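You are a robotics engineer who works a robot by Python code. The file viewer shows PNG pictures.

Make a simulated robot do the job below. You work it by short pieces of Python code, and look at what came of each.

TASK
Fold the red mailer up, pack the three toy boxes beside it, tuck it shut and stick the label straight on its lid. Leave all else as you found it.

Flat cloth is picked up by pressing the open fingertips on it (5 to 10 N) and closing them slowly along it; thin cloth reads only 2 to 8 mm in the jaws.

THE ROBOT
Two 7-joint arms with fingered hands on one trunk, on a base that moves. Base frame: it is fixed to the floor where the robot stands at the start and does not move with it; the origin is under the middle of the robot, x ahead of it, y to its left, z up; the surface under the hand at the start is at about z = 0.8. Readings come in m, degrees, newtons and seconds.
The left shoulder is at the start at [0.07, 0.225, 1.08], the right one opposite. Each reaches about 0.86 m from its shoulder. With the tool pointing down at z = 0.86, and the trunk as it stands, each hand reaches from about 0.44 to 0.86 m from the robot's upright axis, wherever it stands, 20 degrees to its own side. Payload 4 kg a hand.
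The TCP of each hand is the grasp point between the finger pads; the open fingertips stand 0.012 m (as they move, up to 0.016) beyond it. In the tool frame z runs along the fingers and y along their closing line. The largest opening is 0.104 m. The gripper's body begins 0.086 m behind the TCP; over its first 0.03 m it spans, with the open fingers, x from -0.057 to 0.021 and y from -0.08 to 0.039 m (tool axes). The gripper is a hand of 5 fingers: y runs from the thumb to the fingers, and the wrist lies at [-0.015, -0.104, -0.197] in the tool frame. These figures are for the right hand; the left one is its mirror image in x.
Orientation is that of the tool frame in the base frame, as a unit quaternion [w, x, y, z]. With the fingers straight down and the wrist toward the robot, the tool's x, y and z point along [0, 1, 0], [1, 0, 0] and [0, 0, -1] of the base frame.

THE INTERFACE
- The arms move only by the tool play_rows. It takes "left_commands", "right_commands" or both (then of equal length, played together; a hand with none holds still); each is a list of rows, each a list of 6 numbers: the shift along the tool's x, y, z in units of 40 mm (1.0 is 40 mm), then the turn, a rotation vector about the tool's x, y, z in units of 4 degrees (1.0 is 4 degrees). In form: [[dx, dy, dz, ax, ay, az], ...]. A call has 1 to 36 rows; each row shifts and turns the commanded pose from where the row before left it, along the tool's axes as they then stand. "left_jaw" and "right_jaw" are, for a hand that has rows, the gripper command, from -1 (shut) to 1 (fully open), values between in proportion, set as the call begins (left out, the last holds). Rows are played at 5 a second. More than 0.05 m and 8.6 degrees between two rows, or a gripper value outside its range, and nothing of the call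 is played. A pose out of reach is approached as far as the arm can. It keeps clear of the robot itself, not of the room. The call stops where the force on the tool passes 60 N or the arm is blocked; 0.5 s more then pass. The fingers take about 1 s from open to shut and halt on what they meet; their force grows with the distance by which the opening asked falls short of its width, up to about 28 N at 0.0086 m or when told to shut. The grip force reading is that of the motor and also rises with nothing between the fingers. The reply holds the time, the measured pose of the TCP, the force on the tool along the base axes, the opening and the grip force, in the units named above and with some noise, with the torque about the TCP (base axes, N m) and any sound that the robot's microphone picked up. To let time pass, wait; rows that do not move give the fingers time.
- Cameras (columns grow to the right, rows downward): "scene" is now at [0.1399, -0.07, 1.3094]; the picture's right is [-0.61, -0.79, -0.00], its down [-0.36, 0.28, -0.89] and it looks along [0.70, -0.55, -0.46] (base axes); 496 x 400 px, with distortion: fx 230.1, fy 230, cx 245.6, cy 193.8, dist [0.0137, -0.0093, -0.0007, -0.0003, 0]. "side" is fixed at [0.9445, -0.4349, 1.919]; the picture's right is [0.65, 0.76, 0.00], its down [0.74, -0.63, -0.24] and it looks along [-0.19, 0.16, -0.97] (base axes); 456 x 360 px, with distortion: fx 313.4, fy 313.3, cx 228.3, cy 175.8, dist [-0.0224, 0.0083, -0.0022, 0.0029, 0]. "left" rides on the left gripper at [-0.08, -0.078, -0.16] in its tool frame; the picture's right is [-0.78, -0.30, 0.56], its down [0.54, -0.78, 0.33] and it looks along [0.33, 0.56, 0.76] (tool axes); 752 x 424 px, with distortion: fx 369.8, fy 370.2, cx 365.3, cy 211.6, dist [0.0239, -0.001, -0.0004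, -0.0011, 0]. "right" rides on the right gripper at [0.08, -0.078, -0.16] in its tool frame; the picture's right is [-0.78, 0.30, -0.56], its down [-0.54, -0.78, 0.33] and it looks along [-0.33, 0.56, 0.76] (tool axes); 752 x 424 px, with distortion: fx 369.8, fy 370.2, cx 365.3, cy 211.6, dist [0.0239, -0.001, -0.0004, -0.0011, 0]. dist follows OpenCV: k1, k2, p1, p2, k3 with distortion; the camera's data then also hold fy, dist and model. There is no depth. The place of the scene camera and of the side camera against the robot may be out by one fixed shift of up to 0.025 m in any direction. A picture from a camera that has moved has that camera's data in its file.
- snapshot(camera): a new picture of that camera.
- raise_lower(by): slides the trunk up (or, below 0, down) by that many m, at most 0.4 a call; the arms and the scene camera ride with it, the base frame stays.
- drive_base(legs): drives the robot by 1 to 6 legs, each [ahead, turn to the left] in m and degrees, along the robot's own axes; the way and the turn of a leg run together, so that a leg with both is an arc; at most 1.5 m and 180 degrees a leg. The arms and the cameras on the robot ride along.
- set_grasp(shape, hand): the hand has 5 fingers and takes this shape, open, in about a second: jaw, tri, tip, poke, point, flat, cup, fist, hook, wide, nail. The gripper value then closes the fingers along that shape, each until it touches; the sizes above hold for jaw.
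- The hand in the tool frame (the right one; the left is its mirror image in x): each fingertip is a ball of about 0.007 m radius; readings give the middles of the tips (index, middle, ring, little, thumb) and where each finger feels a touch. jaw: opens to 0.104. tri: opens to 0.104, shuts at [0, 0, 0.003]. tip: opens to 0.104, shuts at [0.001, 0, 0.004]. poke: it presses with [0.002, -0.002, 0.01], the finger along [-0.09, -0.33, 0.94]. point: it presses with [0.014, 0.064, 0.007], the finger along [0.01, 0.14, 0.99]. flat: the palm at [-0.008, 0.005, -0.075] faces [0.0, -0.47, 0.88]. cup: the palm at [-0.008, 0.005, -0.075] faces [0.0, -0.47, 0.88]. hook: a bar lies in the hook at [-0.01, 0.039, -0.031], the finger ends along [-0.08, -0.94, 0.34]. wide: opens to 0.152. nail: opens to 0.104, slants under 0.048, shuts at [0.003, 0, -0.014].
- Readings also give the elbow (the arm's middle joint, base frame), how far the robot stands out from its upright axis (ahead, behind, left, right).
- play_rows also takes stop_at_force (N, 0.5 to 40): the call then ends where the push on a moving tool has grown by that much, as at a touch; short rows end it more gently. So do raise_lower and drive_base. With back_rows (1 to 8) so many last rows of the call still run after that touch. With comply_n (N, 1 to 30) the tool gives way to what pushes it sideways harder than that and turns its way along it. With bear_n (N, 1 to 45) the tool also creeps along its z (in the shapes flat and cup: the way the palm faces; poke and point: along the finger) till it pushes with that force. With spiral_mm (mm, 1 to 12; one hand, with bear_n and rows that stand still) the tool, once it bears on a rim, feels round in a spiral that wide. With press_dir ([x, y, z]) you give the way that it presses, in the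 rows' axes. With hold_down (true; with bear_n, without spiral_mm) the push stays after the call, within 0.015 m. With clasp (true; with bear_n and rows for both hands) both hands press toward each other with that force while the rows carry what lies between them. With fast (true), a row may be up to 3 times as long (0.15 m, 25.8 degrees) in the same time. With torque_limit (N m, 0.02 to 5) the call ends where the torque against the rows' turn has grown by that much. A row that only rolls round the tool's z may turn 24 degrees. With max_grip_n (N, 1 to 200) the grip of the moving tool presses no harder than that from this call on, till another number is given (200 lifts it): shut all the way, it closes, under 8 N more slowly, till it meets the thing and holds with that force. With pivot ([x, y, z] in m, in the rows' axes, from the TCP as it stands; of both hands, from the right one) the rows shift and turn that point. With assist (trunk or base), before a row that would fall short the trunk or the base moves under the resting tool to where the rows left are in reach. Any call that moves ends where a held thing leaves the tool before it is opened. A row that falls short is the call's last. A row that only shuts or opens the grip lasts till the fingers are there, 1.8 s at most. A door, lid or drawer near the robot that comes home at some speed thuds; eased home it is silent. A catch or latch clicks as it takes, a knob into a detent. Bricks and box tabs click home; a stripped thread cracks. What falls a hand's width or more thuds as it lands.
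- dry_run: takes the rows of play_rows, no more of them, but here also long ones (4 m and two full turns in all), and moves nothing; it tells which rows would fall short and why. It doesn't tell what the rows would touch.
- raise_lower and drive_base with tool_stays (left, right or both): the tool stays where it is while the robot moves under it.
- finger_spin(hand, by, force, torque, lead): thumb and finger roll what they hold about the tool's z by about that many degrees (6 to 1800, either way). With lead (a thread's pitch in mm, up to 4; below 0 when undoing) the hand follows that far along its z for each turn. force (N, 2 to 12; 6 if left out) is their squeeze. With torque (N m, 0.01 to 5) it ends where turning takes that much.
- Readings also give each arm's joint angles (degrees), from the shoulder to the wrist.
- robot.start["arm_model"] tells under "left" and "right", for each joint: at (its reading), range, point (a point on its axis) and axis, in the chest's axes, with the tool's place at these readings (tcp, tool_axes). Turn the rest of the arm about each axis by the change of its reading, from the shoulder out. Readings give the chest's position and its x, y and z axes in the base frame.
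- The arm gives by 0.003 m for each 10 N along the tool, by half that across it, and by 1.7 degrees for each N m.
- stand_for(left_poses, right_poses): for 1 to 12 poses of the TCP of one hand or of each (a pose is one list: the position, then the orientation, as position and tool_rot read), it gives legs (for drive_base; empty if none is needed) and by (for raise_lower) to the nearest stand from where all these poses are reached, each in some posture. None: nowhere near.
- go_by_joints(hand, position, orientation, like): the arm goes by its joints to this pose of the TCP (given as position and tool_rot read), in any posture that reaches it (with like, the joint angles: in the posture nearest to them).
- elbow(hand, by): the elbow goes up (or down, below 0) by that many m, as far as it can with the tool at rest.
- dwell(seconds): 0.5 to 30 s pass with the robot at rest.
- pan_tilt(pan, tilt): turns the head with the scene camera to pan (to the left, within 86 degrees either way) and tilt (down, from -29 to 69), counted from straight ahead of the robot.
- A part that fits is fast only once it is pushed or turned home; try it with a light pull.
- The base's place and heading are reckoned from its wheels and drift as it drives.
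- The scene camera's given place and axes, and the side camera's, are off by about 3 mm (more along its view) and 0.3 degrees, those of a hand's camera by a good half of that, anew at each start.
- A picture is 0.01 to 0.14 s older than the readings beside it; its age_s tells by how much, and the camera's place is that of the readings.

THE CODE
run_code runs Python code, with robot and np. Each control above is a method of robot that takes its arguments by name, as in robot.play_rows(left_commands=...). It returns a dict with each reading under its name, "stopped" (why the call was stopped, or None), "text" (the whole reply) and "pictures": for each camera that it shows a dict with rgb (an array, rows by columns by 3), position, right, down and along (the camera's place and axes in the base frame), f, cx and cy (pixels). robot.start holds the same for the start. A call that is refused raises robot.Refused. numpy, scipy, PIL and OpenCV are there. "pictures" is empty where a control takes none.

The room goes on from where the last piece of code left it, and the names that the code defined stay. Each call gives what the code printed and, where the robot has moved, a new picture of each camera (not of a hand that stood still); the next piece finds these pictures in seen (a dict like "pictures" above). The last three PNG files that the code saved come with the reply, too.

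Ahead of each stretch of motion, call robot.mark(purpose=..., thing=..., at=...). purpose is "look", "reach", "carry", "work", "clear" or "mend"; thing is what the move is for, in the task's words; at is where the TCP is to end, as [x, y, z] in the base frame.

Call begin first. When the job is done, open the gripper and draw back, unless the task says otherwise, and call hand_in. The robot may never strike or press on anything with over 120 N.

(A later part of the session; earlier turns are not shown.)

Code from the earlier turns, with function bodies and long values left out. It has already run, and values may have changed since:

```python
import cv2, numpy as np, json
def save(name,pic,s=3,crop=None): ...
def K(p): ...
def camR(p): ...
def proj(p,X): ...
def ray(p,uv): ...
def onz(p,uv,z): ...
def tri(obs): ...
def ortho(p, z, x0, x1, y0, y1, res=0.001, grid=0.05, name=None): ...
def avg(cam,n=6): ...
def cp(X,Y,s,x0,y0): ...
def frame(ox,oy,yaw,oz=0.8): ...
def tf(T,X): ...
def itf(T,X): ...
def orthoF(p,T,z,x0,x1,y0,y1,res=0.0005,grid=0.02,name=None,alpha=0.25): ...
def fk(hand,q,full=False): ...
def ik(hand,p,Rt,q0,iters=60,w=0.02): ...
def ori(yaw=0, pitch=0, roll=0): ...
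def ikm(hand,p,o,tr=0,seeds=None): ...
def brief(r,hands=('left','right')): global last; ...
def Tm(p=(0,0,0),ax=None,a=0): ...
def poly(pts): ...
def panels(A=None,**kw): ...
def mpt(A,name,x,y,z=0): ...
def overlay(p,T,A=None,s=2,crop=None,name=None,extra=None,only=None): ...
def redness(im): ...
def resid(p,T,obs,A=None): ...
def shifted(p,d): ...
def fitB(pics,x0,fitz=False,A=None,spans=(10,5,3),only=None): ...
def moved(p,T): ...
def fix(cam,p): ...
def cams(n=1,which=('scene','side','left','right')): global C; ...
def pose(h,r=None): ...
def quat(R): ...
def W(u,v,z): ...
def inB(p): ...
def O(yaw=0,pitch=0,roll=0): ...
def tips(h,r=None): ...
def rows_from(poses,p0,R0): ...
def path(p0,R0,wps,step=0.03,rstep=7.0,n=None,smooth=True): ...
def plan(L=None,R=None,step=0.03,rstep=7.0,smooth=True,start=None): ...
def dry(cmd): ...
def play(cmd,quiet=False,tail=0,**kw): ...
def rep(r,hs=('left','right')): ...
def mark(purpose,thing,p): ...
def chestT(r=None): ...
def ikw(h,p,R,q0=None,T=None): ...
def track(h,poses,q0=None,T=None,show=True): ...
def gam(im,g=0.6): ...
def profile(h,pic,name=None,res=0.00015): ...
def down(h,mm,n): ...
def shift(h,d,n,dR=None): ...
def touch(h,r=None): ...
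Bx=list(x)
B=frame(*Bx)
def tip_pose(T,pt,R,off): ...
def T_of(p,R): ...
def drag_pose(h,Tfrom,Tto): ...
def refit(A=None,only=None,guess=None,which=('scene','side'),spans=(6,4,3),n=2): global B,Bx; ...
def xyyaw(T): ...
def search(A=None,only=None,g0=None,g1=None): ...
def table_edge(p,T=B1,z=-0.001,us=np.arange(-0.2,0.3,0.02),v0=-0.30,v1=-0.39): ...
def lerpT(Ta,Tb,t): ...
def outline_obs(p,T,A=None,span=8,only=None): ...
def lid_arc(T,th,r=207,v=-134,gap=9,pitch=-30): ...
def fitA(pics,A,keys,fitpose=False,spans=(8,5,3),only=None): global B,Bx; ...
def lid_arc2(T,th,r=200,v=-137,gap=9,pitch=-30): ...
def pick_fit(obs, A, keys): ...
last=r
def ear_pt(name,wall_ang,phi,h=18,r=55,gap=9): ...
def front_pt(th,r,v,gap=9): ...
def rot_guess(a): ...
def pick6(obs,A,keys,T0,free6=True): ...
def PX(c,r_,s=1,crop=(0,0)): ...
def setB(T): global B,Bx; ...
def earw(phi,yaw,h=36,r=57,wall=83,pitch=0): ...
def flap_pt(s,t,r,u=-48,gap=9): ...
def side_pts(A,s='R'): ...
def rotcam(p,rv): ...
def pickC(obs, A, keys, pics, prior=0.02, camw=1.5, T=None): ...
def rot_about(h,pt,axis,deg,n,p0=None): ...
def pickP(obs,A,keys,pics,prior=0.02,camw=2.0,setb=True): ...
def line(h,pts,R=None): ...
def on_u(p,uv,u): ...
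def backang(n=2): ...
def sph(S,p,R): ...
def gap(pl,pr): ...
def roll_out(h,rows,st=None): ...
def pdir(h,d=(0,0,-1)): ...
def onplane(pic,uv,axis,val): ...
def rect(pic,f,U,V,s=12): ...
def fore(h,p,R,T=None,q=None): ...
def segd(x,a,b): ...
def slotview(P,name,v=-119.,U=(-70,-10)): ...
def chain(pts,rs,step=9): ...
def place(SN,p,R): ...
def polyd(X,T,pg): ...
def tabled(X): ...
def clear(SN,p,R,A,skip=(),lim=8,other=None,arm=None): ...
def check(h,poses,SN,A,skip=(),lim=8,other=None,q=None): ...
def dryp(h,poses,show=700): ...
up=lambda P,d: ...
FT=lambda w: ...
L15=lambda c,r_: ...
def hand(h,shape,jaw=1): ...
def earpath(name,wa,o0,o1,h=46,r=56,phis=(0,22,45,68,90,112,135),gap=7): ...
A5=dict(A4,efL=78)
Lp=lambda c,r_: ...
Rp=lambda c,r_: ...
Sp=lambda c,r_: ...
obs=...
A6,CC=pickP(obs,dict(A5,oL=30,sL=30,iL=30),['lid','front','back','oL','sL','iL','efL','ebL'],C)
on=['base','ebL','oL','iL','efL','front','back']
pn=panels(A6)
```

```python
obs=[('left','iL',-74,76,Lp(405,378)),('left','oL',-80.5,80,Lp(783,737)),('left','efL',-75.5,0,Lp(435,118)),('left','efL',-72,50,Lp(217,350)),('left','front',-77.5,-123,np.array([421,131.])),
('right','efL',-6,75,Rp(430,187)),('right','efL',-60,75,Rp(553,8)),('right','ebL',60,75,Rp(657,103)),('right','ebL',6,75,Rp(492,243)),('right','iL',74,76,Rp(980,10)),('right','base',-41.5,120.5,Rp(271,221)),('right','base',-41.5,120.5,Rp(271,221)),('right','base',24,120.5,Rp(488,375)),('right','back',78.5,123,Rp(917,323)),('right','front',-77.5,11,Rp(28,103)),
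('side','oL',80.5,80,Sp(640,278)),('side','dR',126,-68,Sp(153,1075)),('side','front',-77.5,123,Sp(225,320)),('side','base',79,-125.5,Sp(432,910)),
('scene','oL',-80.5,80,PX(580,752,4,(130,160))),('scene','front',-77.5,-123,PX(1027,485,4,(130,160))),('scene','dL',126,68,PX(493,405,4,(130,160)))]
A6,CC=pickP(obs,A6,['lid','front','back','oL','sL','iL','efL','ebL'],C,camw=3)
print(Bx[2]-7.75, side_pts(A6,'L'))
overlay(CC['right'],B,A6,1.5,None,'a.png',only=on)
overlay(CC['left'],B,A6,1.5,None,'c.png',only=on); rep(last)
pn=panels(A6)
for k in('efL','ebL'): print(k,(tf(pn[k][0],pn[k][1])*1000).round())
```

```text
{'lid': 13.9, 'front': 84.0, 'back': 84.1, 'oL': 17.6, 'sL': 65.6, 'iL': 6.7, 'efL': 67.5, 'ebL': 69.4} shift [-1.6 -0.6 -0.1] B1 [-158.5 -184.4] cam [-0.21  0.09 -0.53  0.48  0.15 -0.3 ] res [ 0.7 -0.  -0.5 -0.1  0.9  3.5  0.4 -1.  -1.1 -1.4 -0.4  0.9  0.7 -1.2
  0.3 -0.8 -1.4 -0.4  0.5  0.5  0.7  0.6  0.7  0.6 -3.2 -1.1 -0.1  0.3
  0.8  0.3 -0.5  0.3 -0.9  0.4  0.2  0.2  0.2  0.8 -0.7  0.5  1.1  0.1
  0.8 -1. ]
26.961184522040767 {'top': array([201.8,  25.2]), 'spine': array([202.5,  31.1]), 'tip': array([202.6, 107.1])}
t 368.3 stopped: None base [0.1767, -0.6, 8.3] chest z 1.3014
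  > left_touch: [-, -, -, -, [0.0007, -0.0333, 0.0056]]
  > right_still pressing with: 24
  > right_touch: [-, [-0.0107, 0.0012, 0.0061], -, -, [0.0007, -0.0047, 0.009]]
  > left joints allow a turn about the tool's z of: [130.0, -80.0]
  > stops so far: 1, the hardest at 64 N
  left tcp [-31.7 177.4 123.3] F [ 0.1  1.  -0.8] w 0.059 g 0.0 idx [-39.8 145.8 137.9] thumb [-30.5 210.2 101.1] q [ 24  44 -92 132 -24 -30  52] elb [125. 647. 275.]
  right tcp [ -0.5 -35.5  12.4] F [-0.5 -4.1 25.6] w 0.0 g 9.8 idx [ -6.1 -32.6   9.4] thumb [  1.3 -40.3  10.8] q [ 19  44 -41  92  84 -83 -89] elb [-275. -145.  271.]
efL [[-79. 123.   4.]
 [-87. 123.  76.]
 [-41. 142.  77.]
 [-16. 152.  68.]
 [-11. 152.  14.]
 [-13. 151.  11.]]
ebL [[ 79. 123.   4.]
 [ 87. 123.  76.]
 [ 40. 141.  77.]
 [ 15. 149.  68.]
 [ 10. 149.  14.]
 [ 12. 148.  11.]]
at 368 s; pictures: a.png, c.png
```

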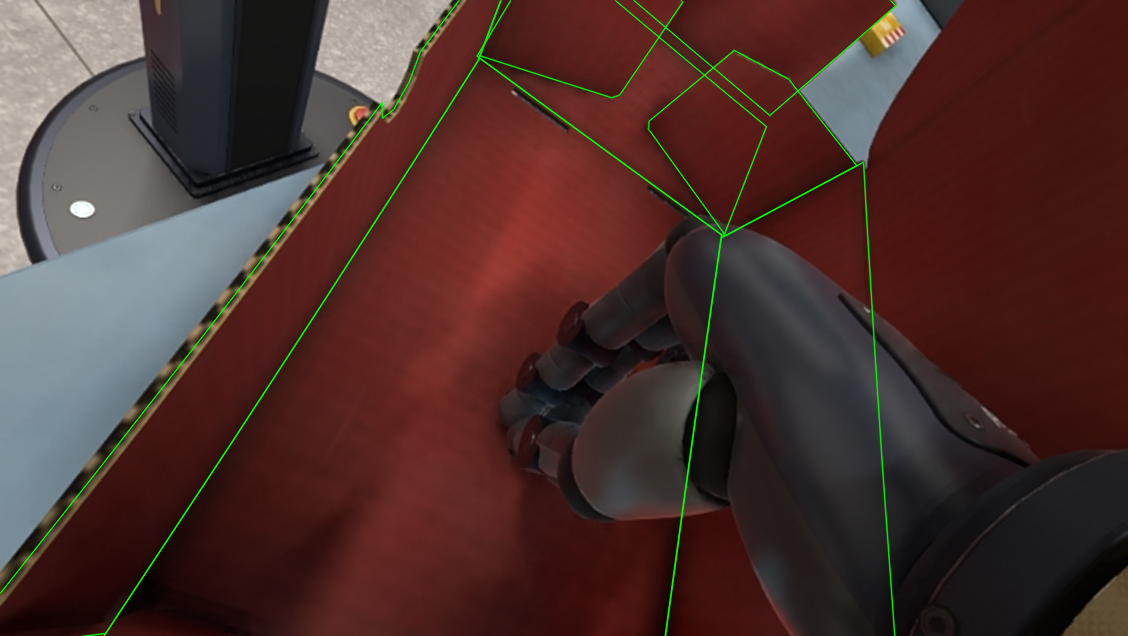

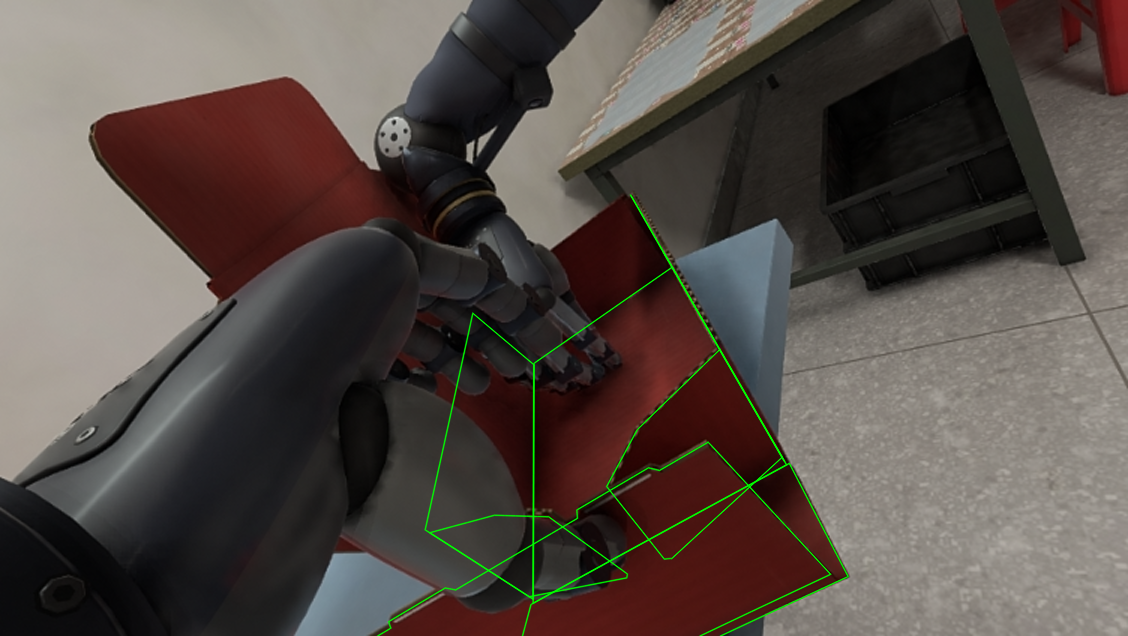

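```python
RF=np.array([-0.0185,0.059,-0.002]); oR_=ori(90,18,9)
HK=tip_pose(B,(0,168,50),oR_,RF); print('thumb',inB(HK[0]+HK[1]@np.array([0,-0.06,0.002])),[inB(HK[0]+HK[1]@np.array(t)) for t in [[0.006,0.059,0.003],[-0.011,0.059,0.004],[-0.028,0.06,0],[-0.043,0.057,-0.019]]])
Ar=dict(A6,oL=12,sL=36,iL=8,lid=16)
Lw=[tip_pose(B,(-32,175,138),ori(-92,33),FT(58)),tip_pose(B,(-33,235,128),ori(-92,38),FT(58)),tip_pose(B,(-35,274,108),ori(-92,43),FT(58)),tip_pose(B,(-35,274,72),ori(-92,46),FT(58))]
PL=path(*pose('left'),Lw,0.025,5); n=len(PL)
pr=pose('right'); Rup=(W(-10,0,48),O(90,10,5))
PR=[pr]*(n-3)+path(*pr,[(pr[0]+[0,0,0.02],pr[1]),Rup],n=3)
print(n); q=check('left',PL,hand('left','jaw',0.115),lambda i:Ar if i>1 else A6,skip=('sL',))
q2=check('right',PR[-3:],hand('right','jaw',-1),Ar)
PR2=path(*Rup,[tip_pose(B,(0,115,90),ori(90,17,8),RF),tip_pose(B,(0,160,94),oR_,RF),tip_pose(B,(0,170,78),oR_,RF),HK],0.022,5)
check('right',PR2,hand('right','jaw',1),Ar,other=place(hand('left','jaw',0.115),*PL[-1]),q=q2)
dryp('right',PR[-3:]+PR2); dryp('left',PL);
```

```text
thumb [-24.6  56.1  12.8] [array([-24.9, 169.5,  49.1]), array([ -8.3, 169.9,  45.5]), array([  9.1, 169.6,  46.9]), array([ 26.6, 160.8,  61.5])]
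7
0 [-34 202 122] [ 13  49 -84 133 -29 -24  51]  
1 [-34 226 119] [  3  53 -76 133 -37 -17  54]  
2 [-35 250 113] [-12  55 -62 132 -48  -7  61]  
3 [-35 274 106] [-31  51 -42 129 -50   7  57]  
4 [-37 299  93] [-40  49 -32 125 -37  19  42]  
5 [-37 303  75] [-39  48 -34 119 -27  24  31]  
6 [-37 302  48] [-34  47 -39 112 -18  29  22]  
0 [  0 -36  33] [ 25  50 -49  95  90 -79 -87]  lid/wrist:-3 tuck/wrist:1 dR/wrist:-8
1 [ -3 -25  44] [ 27  51 -53  95  97 -77 -89]  lid/wrist:2 tuck/wrist:6 dR/wrist:-5
2 [-10   0  48] [ 26  52 -54  96 102 -76 -90]  lid/wrist:2 tuck/wrist:5 dR/wrist:-2
0 [-14  17  59] [ 26  52 -55  98 104 -75 -88]  lid/wrist:-0 tuck/wrist:1 dR/wrist:-0
1 [-18  35  67] [ 26  52 -55 100 105 -75 -86]  lid/wrist:-1 tuck/wrist:-1 dR/wrist:0
2 [-20  53  73] [ 25  51 -55 102 106 -74 -84]  lid/wrist:-0 tuck/wrist:-0 dR/wrist:3
3 [-22  73  75] [ 24  50 -55 104 105 -73 -82]  lid/wrist:-0 tuck/wrist:-0
4 [-22  94  77] [ 24  48 -56 105 103 -72 -79]  lid/wrist:-1 tuck/wrist:-1
5 [-21 110  73] [ 24  47 -57 106 102 -71 -77]  lid/wrist:-1 tuck/wrist:-1
6 [-21 114  53] [ 23  45 -58 103 100 -70 -79]  lid/wrist:2 tuck/wrist:6
7 [-21 112  33] [ 21  44 -58  99 100 -70 -82]  base/thumb:3 lid/wrist:6 efL/idx:1 ebL/ring:0 table/thumb:7
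dry 11 : every row is in reach

dry 7 : every row is in reach
at 368 s; pictures: scene, side
```

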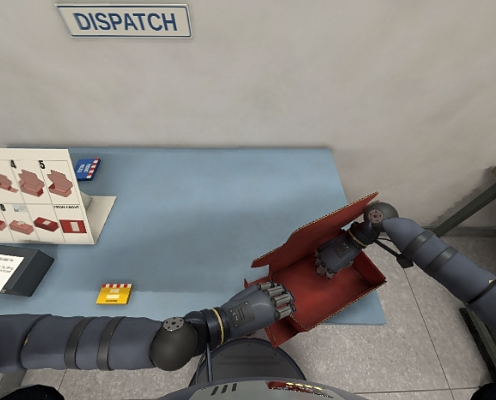

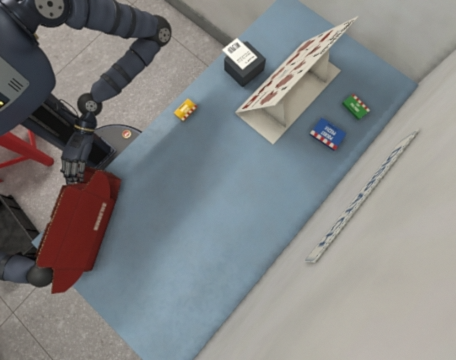

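```python
Lw=[tip_pose(B,(-32,175,138),ori(-92,33),FT(58)),tip_pose(B,(-33,230,130),ori(-92,38),FT(58)),tip_pose(B,(-35,272,110),ori(-92,43),FT(58))]
PL=path(*pose('left'),Lw,0.02,5); n=len(PL)
Rup=(W(-12,-5,50),O(90,10,4))
PR=[pr]*(n-3)+path(*pr,[(pr[0]+[0,0,0.025],pr[1]),Rup],n=3)
mark('mend','left side flap and ears of the mailer',PL[-1][0])
r=play({'left_commands':rows_from(PL,*pose('left')),'right_commands':rows_from(PR,*pr)})
cams(3)
overlay(C['right'],B,Ar,1.5,None,'a.png',only=on)
overlay(C['scene'],B,Ar,4,(130,160,410,400),'b.png',only=on)
overlay(C['left'],B,Ar,1.5,None,'c.png',only=on)
```

```text
t 370.8 stopped: None base [0.1768, -0.6, 8.2] chest z 1.3008
  > left joints allow a turn about the tool's z of: [150.0, -70.0]
  > right joints allow a turn about the tool's z of: [200.0, -120.0]
  > stops so far: 1, the hardest at 64 N
  left tcp [-38.3 302.2  90.2] F [-0.8  0.6 -0.7] w 0.0577 g 0.1 idx [-45.8 274.4 111.4] thumb [-37.7 327.   63.2] q [-47  40 -22 123 -54  28  54] elb [-126.  762.  311.]
  right tcp [-13.6  -3.5  39.9] F [-0.9 -0.   0.7] w 0.0 g 9.6 idx [-19.7   0.8  36.9] thumb [-11.6  -6.3  37.4] q [ 15  46 -37  95  94 -85 -91] elb [-289. -142.  275.]
at 371 s; pictures: scene, right, left, side, a.png, b.png, c.png
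```

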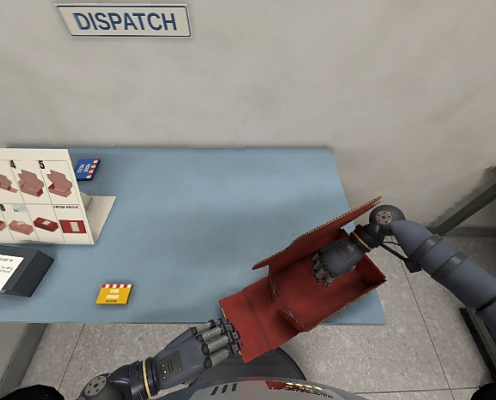

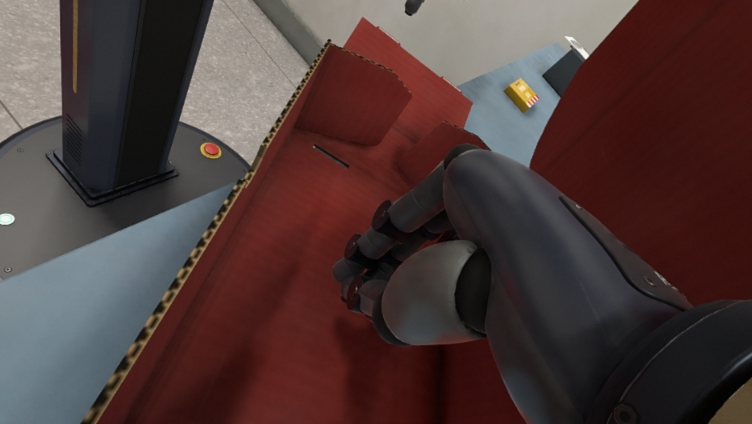

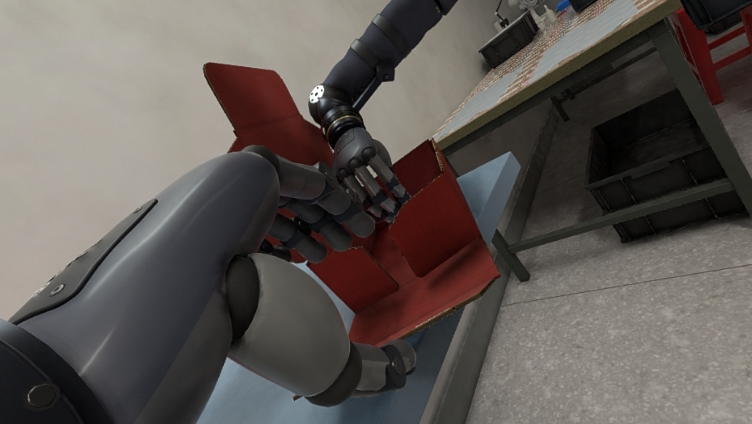

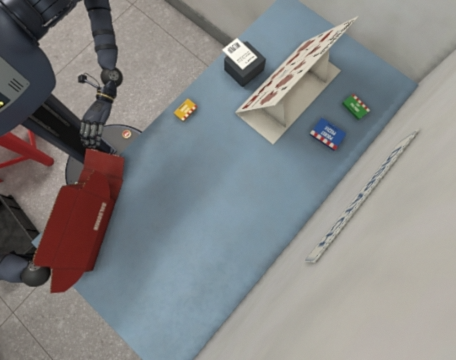

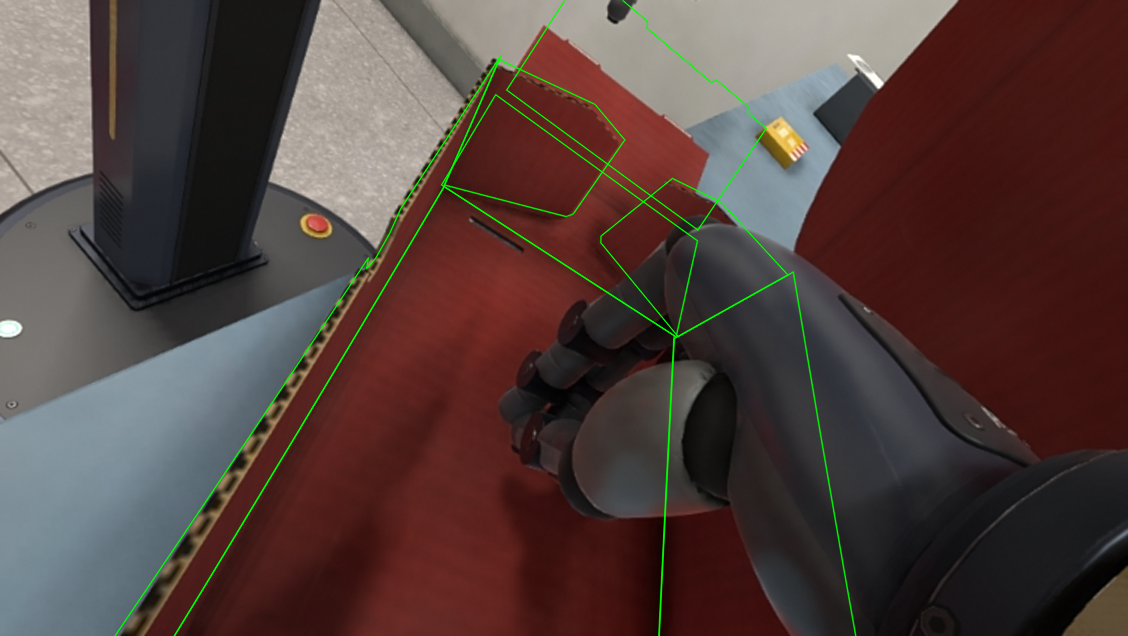

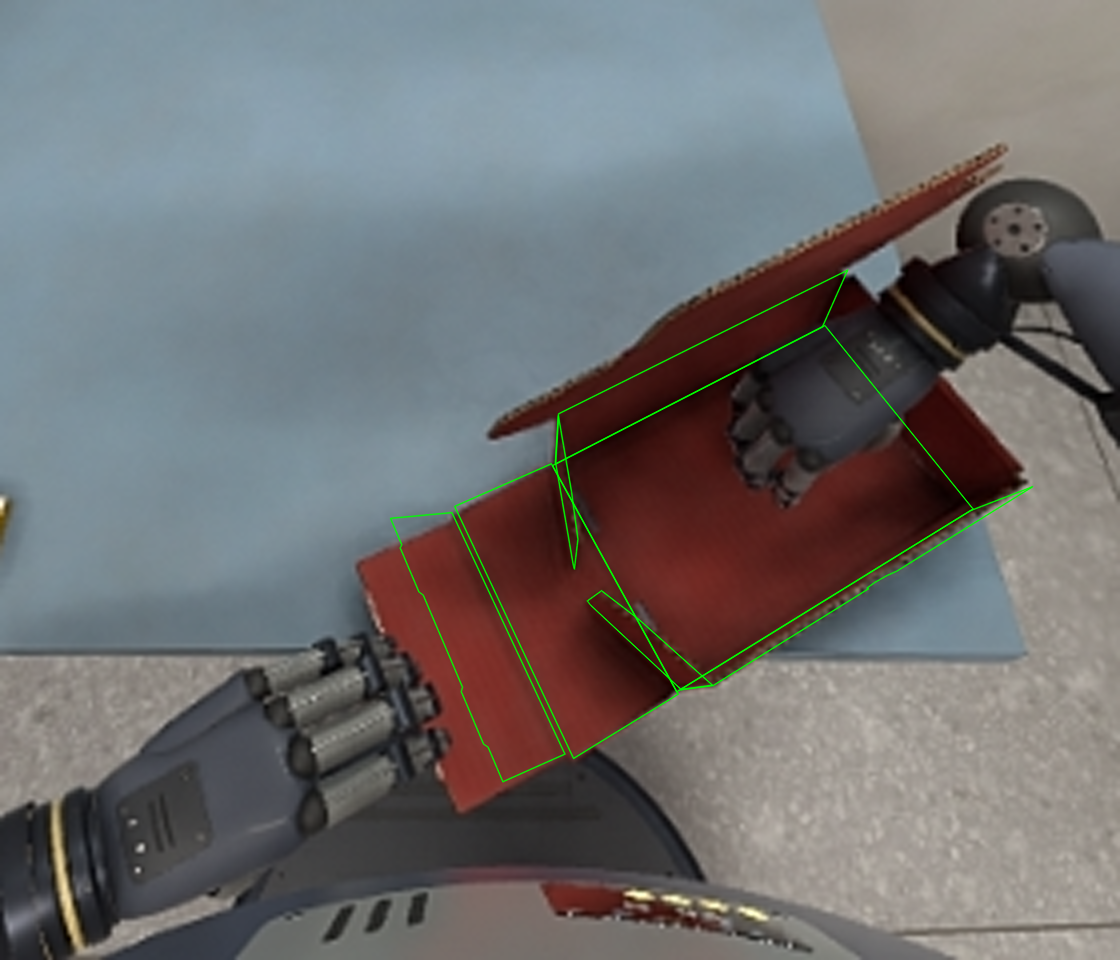

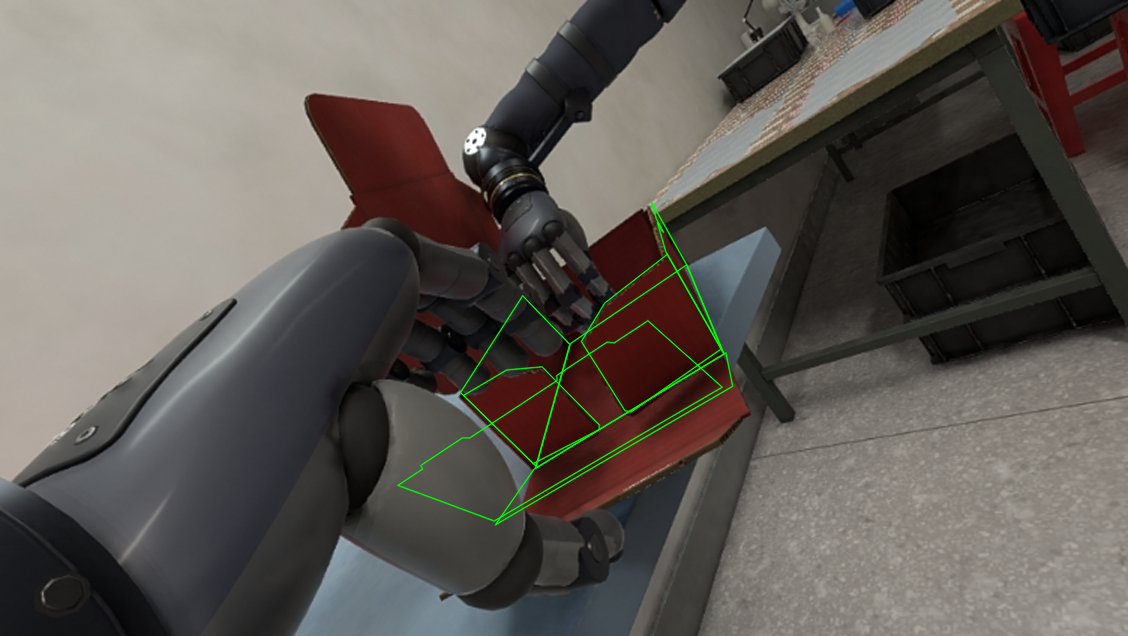

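```python
S4=lambda c,r_:PX(c,r_,4,(130,160))
obs=[('left','oL',-80.5,80,L15(750,413)),('left','iL',-74,76,L15(735,425)),('left','efL',-75.5,0,L15(666,254)),('left','efL',-6,75,L15(626,413)),('left','front',-77.5,-123,L15(648,208)),('left','tuck',70,98,L15(308,98)),
('right','iL',-74,76,L15(545,26)),('right','iL',74,76,L15(709,152)),('right','efL',-60,75,L15(617,143)),('right','front',-77.5,123,L15(494,59)),('right','base',-41.5,120.5,L15(497,234)),('right','ebL',60,75,L15(667,184)),('right','front',-77.5,11,L15(371,256)),
('scene','iL',-74,76,S4(460,812)),('scene','iL',74,76,S4(357,566)),('scene','front',-77.5,-123,S4(1027,485)),('scene','oL',-80.5,80,S4(570,758))]
Ar,CC=pickP(obs,dict(Ar,oL=2,sL=12,iL=10),['lid','front','back','oL','sL','iL','efL','ebL'],C,camw=3,prior=0.05)
print(Bx[2]-7.75, side_pts(Ar,'L')); rep(last)
overlay(CC['right'],B,Ar,1.5,None,'a.png',only=on)
pn=panels(Ar)
for k in('efL','ebL'): print(k,(tf(pn[k][0],pn[k][1])*1000).round()[2:5])
```

```text
{'lid': 17.3, 'front': 84.0, 'back': 83.7, 'oL': 0.4, 'sL': 20.2, 'iL': 8.0, 'efL': 67.0, 'ebL': 72.8} shift [ 0.5 -5.1  1.1] B1 [-155.8 -188.8] cam [-0.35 -0.21 -0.43  0.05  0.08  0.01] res [  1.6  -3.5  -6.5   1.2   0.9   1.2   0.5  -1.6  -0.4   0.4  -0.   -0.1
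  -3.   -0.8  -0.3   2.4   1.4  -0.6  -1.    0.3  -0.2   2.    0.   -0.
  14.  -21.6   2.5   1.    1.6  -1.    2.4  -1.8   2.6   0.9]
28.01239669711049 {'top': array([205.5,   1.6]), 'spine': array([211.1,   3.7]), 'tip': array([277.8,  40.1])}
t 370.8 stopped: None base [0.1768, -0.6, 8.2] chest z 1.3008
  > left joints allow a turn about the tool's z of: [150.0, -70.0]
  > right joints allow a turn about the tool's z of: [200.0, -120.0]
  > stops so far: 1, the hardest at 64 N
  left tcp [-33.1 308.   90.2] F [-0.8  0.6 -0.7] w 0.0577 g 0.1 idx [-41.2 280.3 111.4] thumb [-32.  332.7  63.2] q [-47  40 -22 123 -54  28  54] elb [-112.  770.  311.]
  right tcp [-14.1   1.8  39.9] F [-0.9  0.   0.7] w 0.0 g 9.6 idx [-20.1   6.2  36.9] thumb [-12.1  -1.   37.4] q [ 15  46 -37  95  94 -85 -91] elb [-292. -132.  275.]
efL [[-41. 143.  77.]
 [-17. 152.  68.]
 [-11. 152.  14.]]
ebL [[ 39. 138.  78.]
 [ 14. 145.  68.]
 [  8. 145.  15.]]
at 371 s; pictures: a.png
```

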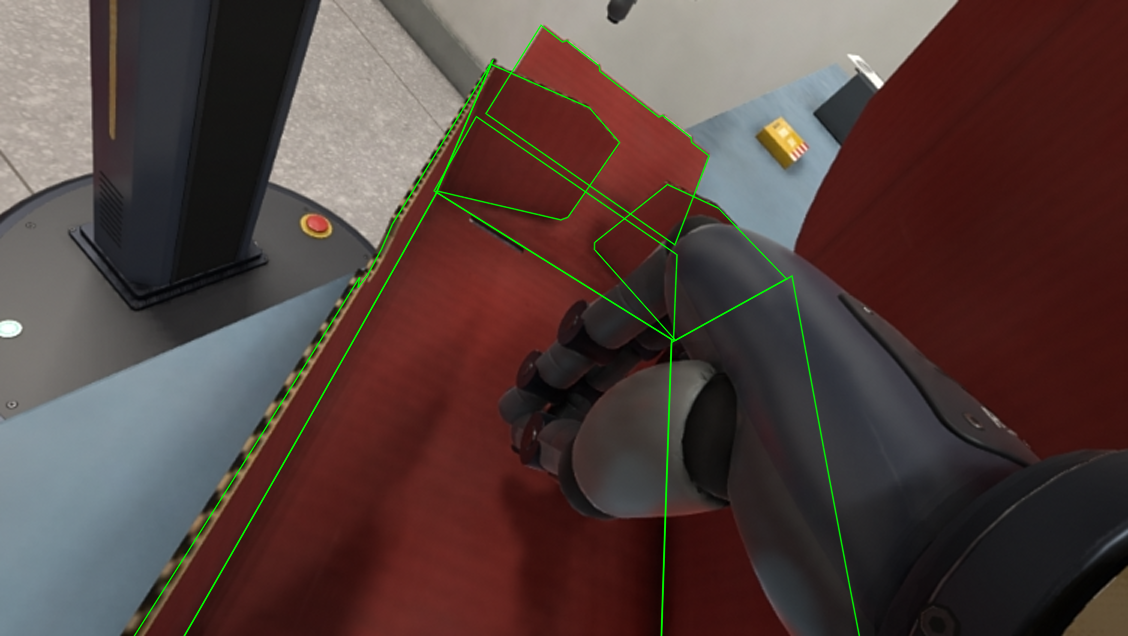

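```python
obs2=[o for i,o in enumerate(obs) if i not in(0,1,12)]+[('right','base',-41.5,120.5,L15(497,234))]*2
Ar,CC=pickP(obs2,Ar,['lid','front','back','oL','sL','iL','efL','ebL'],C,camw=4,prior=0.1)
print(Bx[2]-7.75, side_pts(Ar,'L'))
overlay(CC['right'],B,Ar,1.5,None,'a.png',only=on)
HK=tip_pose(B,(-1,170,49),oR_,RF)
PR2=path(*pose('right'),[tip_pose(B,(0,115,90),ori(90,17,6),RF),tip_pose(B,(0,162,94),ori(90,18,7),RF),tip_pose(B,(-1,172,78),oR_,RF),HK],0.022,5)
PL2=path(*pose('left'),[tip_pose(B,(-42,300,75),ori(-92,49),FT(58)),tip_pose(B,(-48,300,25),ori(-92,55),FT(58)),tip_pose(B,(-50,280,10),ori(-92,56),FT(58))],n=len(PR2))
check('left',PL2,hand('left','jaw',0.115),Ar)
check('right',PR2,hand('right','jaw',1),Ar,other=place(hand('left','jaw',0.115),*PL2[-1]))
cmd={'left_commands':rows_from(PL2,*pose('left')),'right_commands':rows_from(PR2,*pose('right'))}; dry(cmd);
```

```text
{'lid': 18.9, 'front': 84.3, 'back': 82.9, 'oL': 2.9, 'sL': 18.2, 'iL': 6.0, 'efL': 67.4, 'ebL': 74.7} shift [ 0.2  3.7 -0.5] B1 [-157.3 -185.4] cam [-0.09 -0.32 -0.29  0.36  0.09 -0.17] res [ 0.3  1.6  0.1 -0.1  0.4 -1.  -0.5 -0.9 -1.4 -1.8  0.   1.4  1.2 -0.4
  0.6 -0.3  0.   0.3  0.2  0.1 -0.1  1.  -0.3 -1.4  1.2 -0.9  0.8  0.9
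  0.   0.3  0.   0.3]
27.52991402397779 {'top': array([205.4,   5. ]), 'spine': array([211. ,   7.2]), 'tip': array([278.7,  41.8])}
0 [-39 315  77] [-46  43 -25 119 -39  30  40]  
1 [-42 323  64] [-43  46 -30 114 -25  33  27]  
2 [-44 326  50] [-38  48 -37 109 -14  36  16]  
3 [-46 327  34] [-32  49 -45 104  -5  40   8]  
4 [-48 326  17] [-26  48 -52  98   1  44   3]  
5 [-50 324   2] [-21  47 -58  93   5  49   0]  
6 [-51 318  -9] [-18  45 -62  89   7  51  -2]  
7 [-52 303 -18] [-15  42 -64  86   8  51  -3]  
0 [-17  15  54] [ 20  50 -45  98  99 -80 -89]  lid/wrist:4 tuck/wrist:6 dR/wrist:3
1 [-19  33  64] [ 22  51 -49 100 103 -77 -87]  lid/wrist:2 tuck/wrist:2 dR/wrist:3
2 [-20  52  72] [ 22  51 -51 102 104 -76 -86]  lid/wrist:2 tuck/wrist:1 dR/wrist:5
3 [-21  72  74] [ 23  50 -53 104 104 -74 -84]  lid/wrist:1 tuck/wrist:1
4 [-20  94  76] [ 23  49 -54 106 103 -72 -81]  lid/wrist:-0 tuck/wrist:-1
5 [-22 111  73] [ 23  47 -56 106 101 -71 -78]  lid/wrist:-1 tuck/wrist:-1
6 [-22 116  53] [ 22  45 -57 103 100 -71 -79]  lid/wrist:1 tuck/wrist:4
7 [-22 114  32] [ 21  44 -58  99 100 -71 -83]  base/thumb:2 lid/wrist:5 efL/idx:3 ebL/lit:5 table/thumb:6
dry 8 : every row is in reach
left fingertips at the last pose, as now bent (base frame): [[0.342, -0.55, 0.81], [0.356, -0.54, 0.81], [0.368, -0.529, 0.813], [0.377, -0.513, 0.821], [0.324, -0.512, 0.75]]
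right fingertips at the last pose, as now bent (base frame): [[0.458, -0.664, 0.832], [0.472, -0.653, 0.831], [0.487, -0.646, 0.829], [0.501, -0.638, 0.84], [0.469, -0.665, 0.831]]
at 371 s; pictures: scene, side, a.png
```

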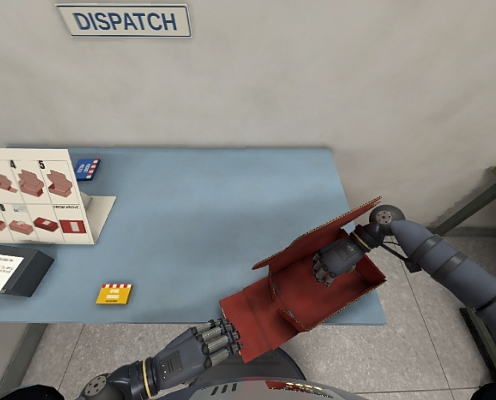

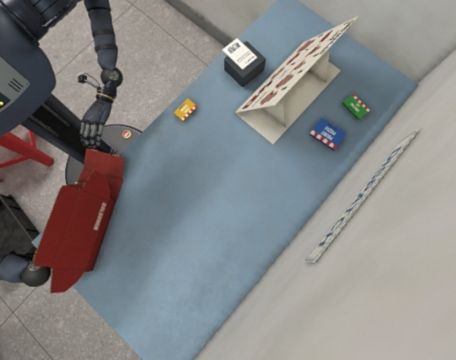

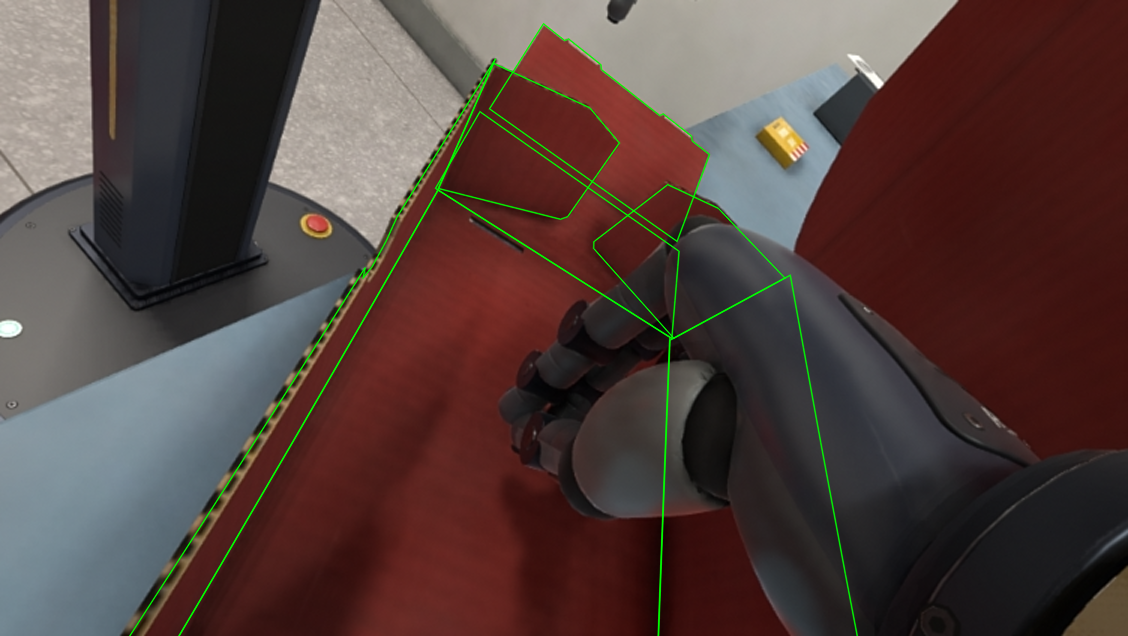

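```python
mark('mend','left ears of the mailer',HK[0])
r=play(cmd,right_jaw=1,max_grip_n=200,tail=1)
print([inB(x) for x in tips('right')])
cams(3)
overlay(C['right'],B,Ar,1.5,None,'a.png',only=on)
overlay(C['scene'],B,Ar,4,(130,160,410,400),'b.png',only=on)
save('c.png',gam(C['left']['rgb'],0.6),3,(200,80,560,330))
```

```text
t 373.8 stopped: None base [0.1768, -0.6, 8.2] chest z 1.3008
  > right_touch: [-, -, -, [-0.0471, 0.0362, -0.0397], -]
  > left joints allow a turn about the tool's z of: [160.0, -140.0]
  > right joints allow a turn about the tool's z of: [170.0, -140.0]
  > stops so far: 1, the hardest at 64 N
  left tcp [-50.8 302.7 -17.6] F [ 0.6 -0.4  0.8] w 0.0577 g 0.0 idx [-57.8 280.1   9.3] thumb [-50.7 320.9 -49.3] q [-37  22 -20  86 -42  60  31] elb [-154.  683.  241.]
  right tcp [-24.7 112.8  33.7] F [-1.   0.3  1.3] w 0.0948 g 0.1 idx [-28.7 169.   49.3] thumb [-26.5  56.7  14.7] q [ 11  38 -42 100  92 -81 -82] elb [-285. -100.  238.]
[array([-28.7, 169. ,  49.3]), array([-12. , 170.1,  46.2]), array([  5. , 170. ,  47.9]), array([ 23. , 160.3,  62.2]), array([-26.5,  56.7,  14.7])]
at 381 s; pictures: scene, right, left, side, a.png, b.png, c.png
```

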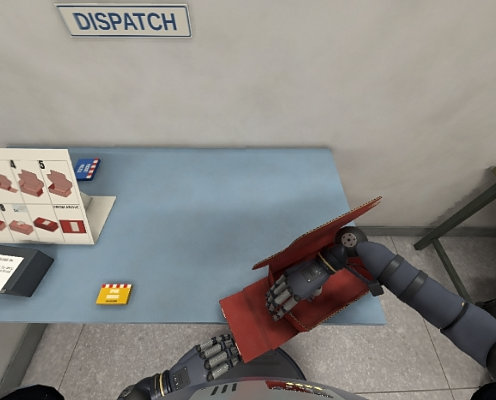

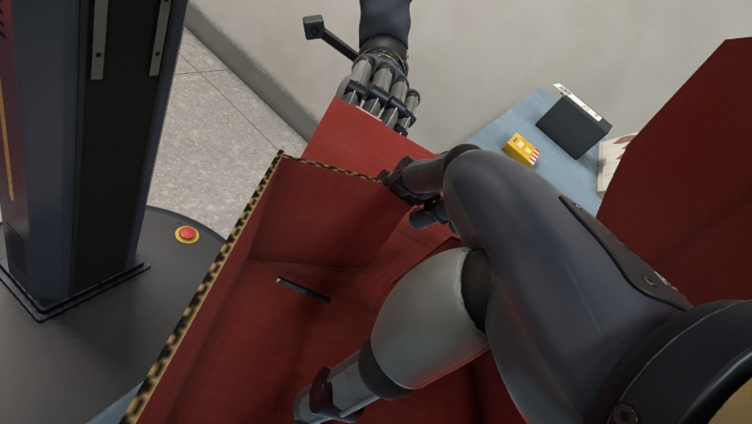

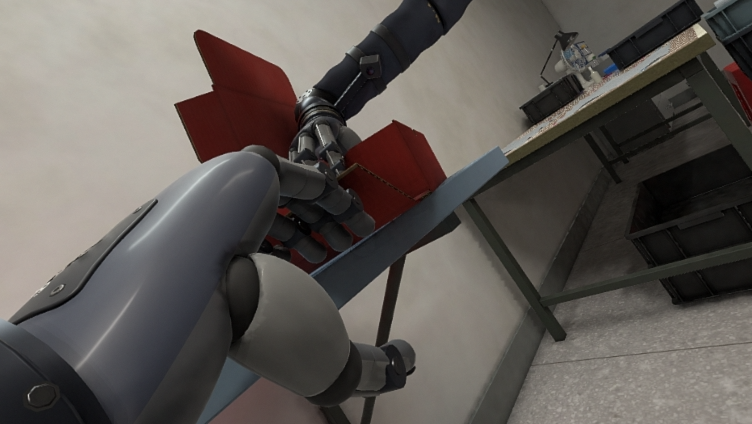

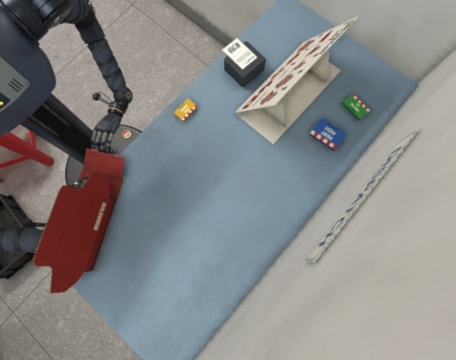

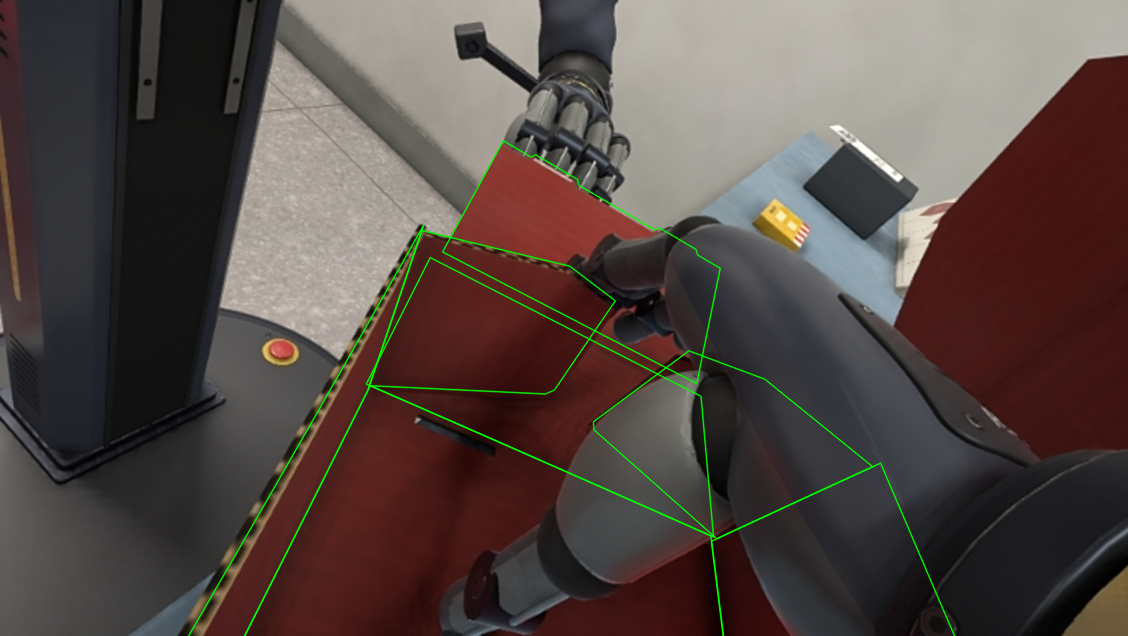

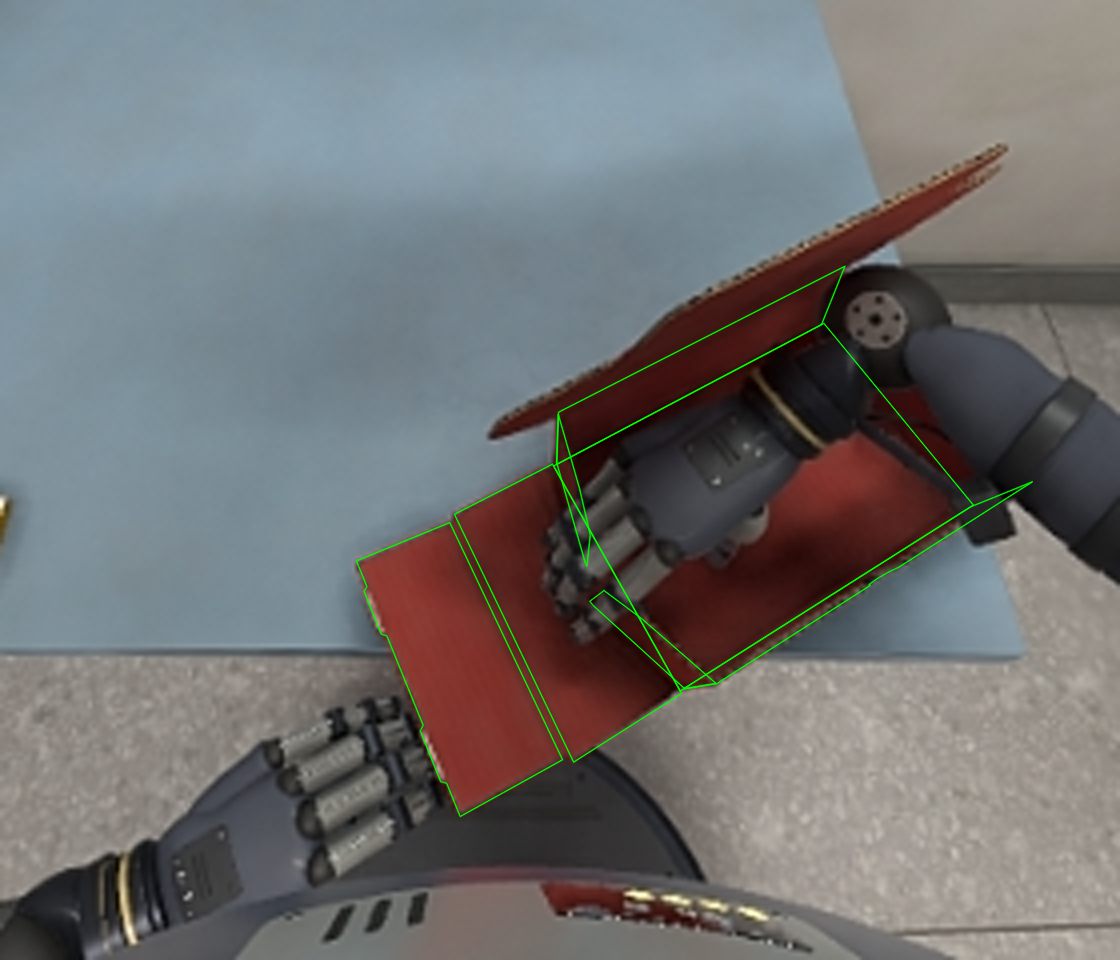

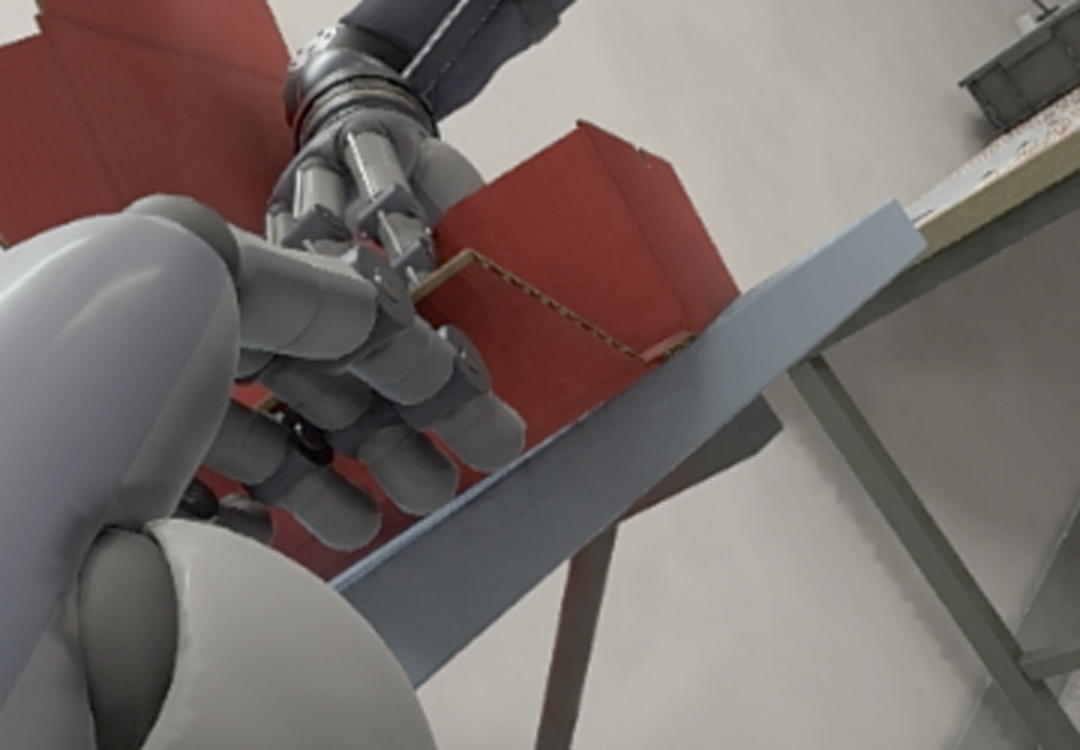

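```python
p,R=pose('right'); print(inB(p+R@np.array([-0.0471,0.0362,-0.0397])))
mark('mend','left ears of the mailer',W(-20,92,22))
rows=rows_from([(p+B[:3,:3]@np.array([0.004,0,-0.003]),R)],p,R)+[[0]*6]*3
r=robot.play_rows(right_commands=rows,bear_n=12,press_dir=pdir('right')); rep(r,['right'])
r=robot.play_rows(right_commands=[[0,-7.5/40,0,0,0,0]]*3+[[0]*6]*2,right_jaw=0.13,bear_n=12,press_dir=pdir('right'),hold_down=True); rep(r,['right'])
print([inB(x) for x in tips('right')])
cams(3)
Ak=dict(Ar,efL=100,ebL=100)
overlay(C['right'],B,Ak,1.5,None,'a.png',only=on)
overlay(C['scene'],B,Ak,4,(130,160,410,400),'b.png',only=on)
```

```text
[ 29.2 135.1  74.9]
t 383.4 stopped: None base [0.1768, -0.6, 8.2] chest z 1.3017
  > left_mean force: [-0.26, -0.19, 0.13]
  > right_mean force: [-3.14, -1.19, 13.01]
  > right_touch: [-, -, -, [-0.0452, 0.0346, -0.0438], [-0.0042, -0.0658, 0.0073]]
  > right joints allow a turn about the tool's z of: [170.0, -130.0]
  > stops so far: 1, the hardest at 64 N
  right tcp [-22.2 115.9  28.8] F [-4.8  0.5 12.8] w 0.0937 g 0.0 idx [-26.2 171.2  45.4] thumb [-25.6  59.1  10. ] q [ 12  37 -43  99  91 -81 -83] elb [-282. -104.  236.]
t 385.4 stopped: None base [0.1768, -0.6, 8.2] chest z 1.3029
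  > left_mean force: [0.29, -0.13, -0.17]
  > right_mean force: [-0.64, -0.44, 8.15]
  > right_still pressing with: 12
  > right_touch: [[0.011, 0.0332, -0.0398], -, -, [-0.0495, 0.0259, -0.0546], [-0.0049, -0.0317, 0.0101]]
  > right joints allow a turn about the tool's z of: [180.0, -130.0]
  > stops so far: 1, the hardest at 64 N
  right tcp [-19.7  90.4  22.8] F [-1.3 -1.5  6.4] w 0.0517 g 4.5 idx [-25.2 122.1  29.5] thumb [-22.4  62.3  11.5] q [ 12  38 -42  96  93 -82 -86] elb [-282. -107.  241.]
[array([-25.2, 122.1,  29.5]), array([ -7.6, 125.9,  27.8]), array([  9.1, 121.5,  28.8]), array([ 25.8, 130.4,  43.4]), array([-22.4,  62.3,  11.5])]
at 386 s; pictures: scene, right, side, a.png, b.png
```

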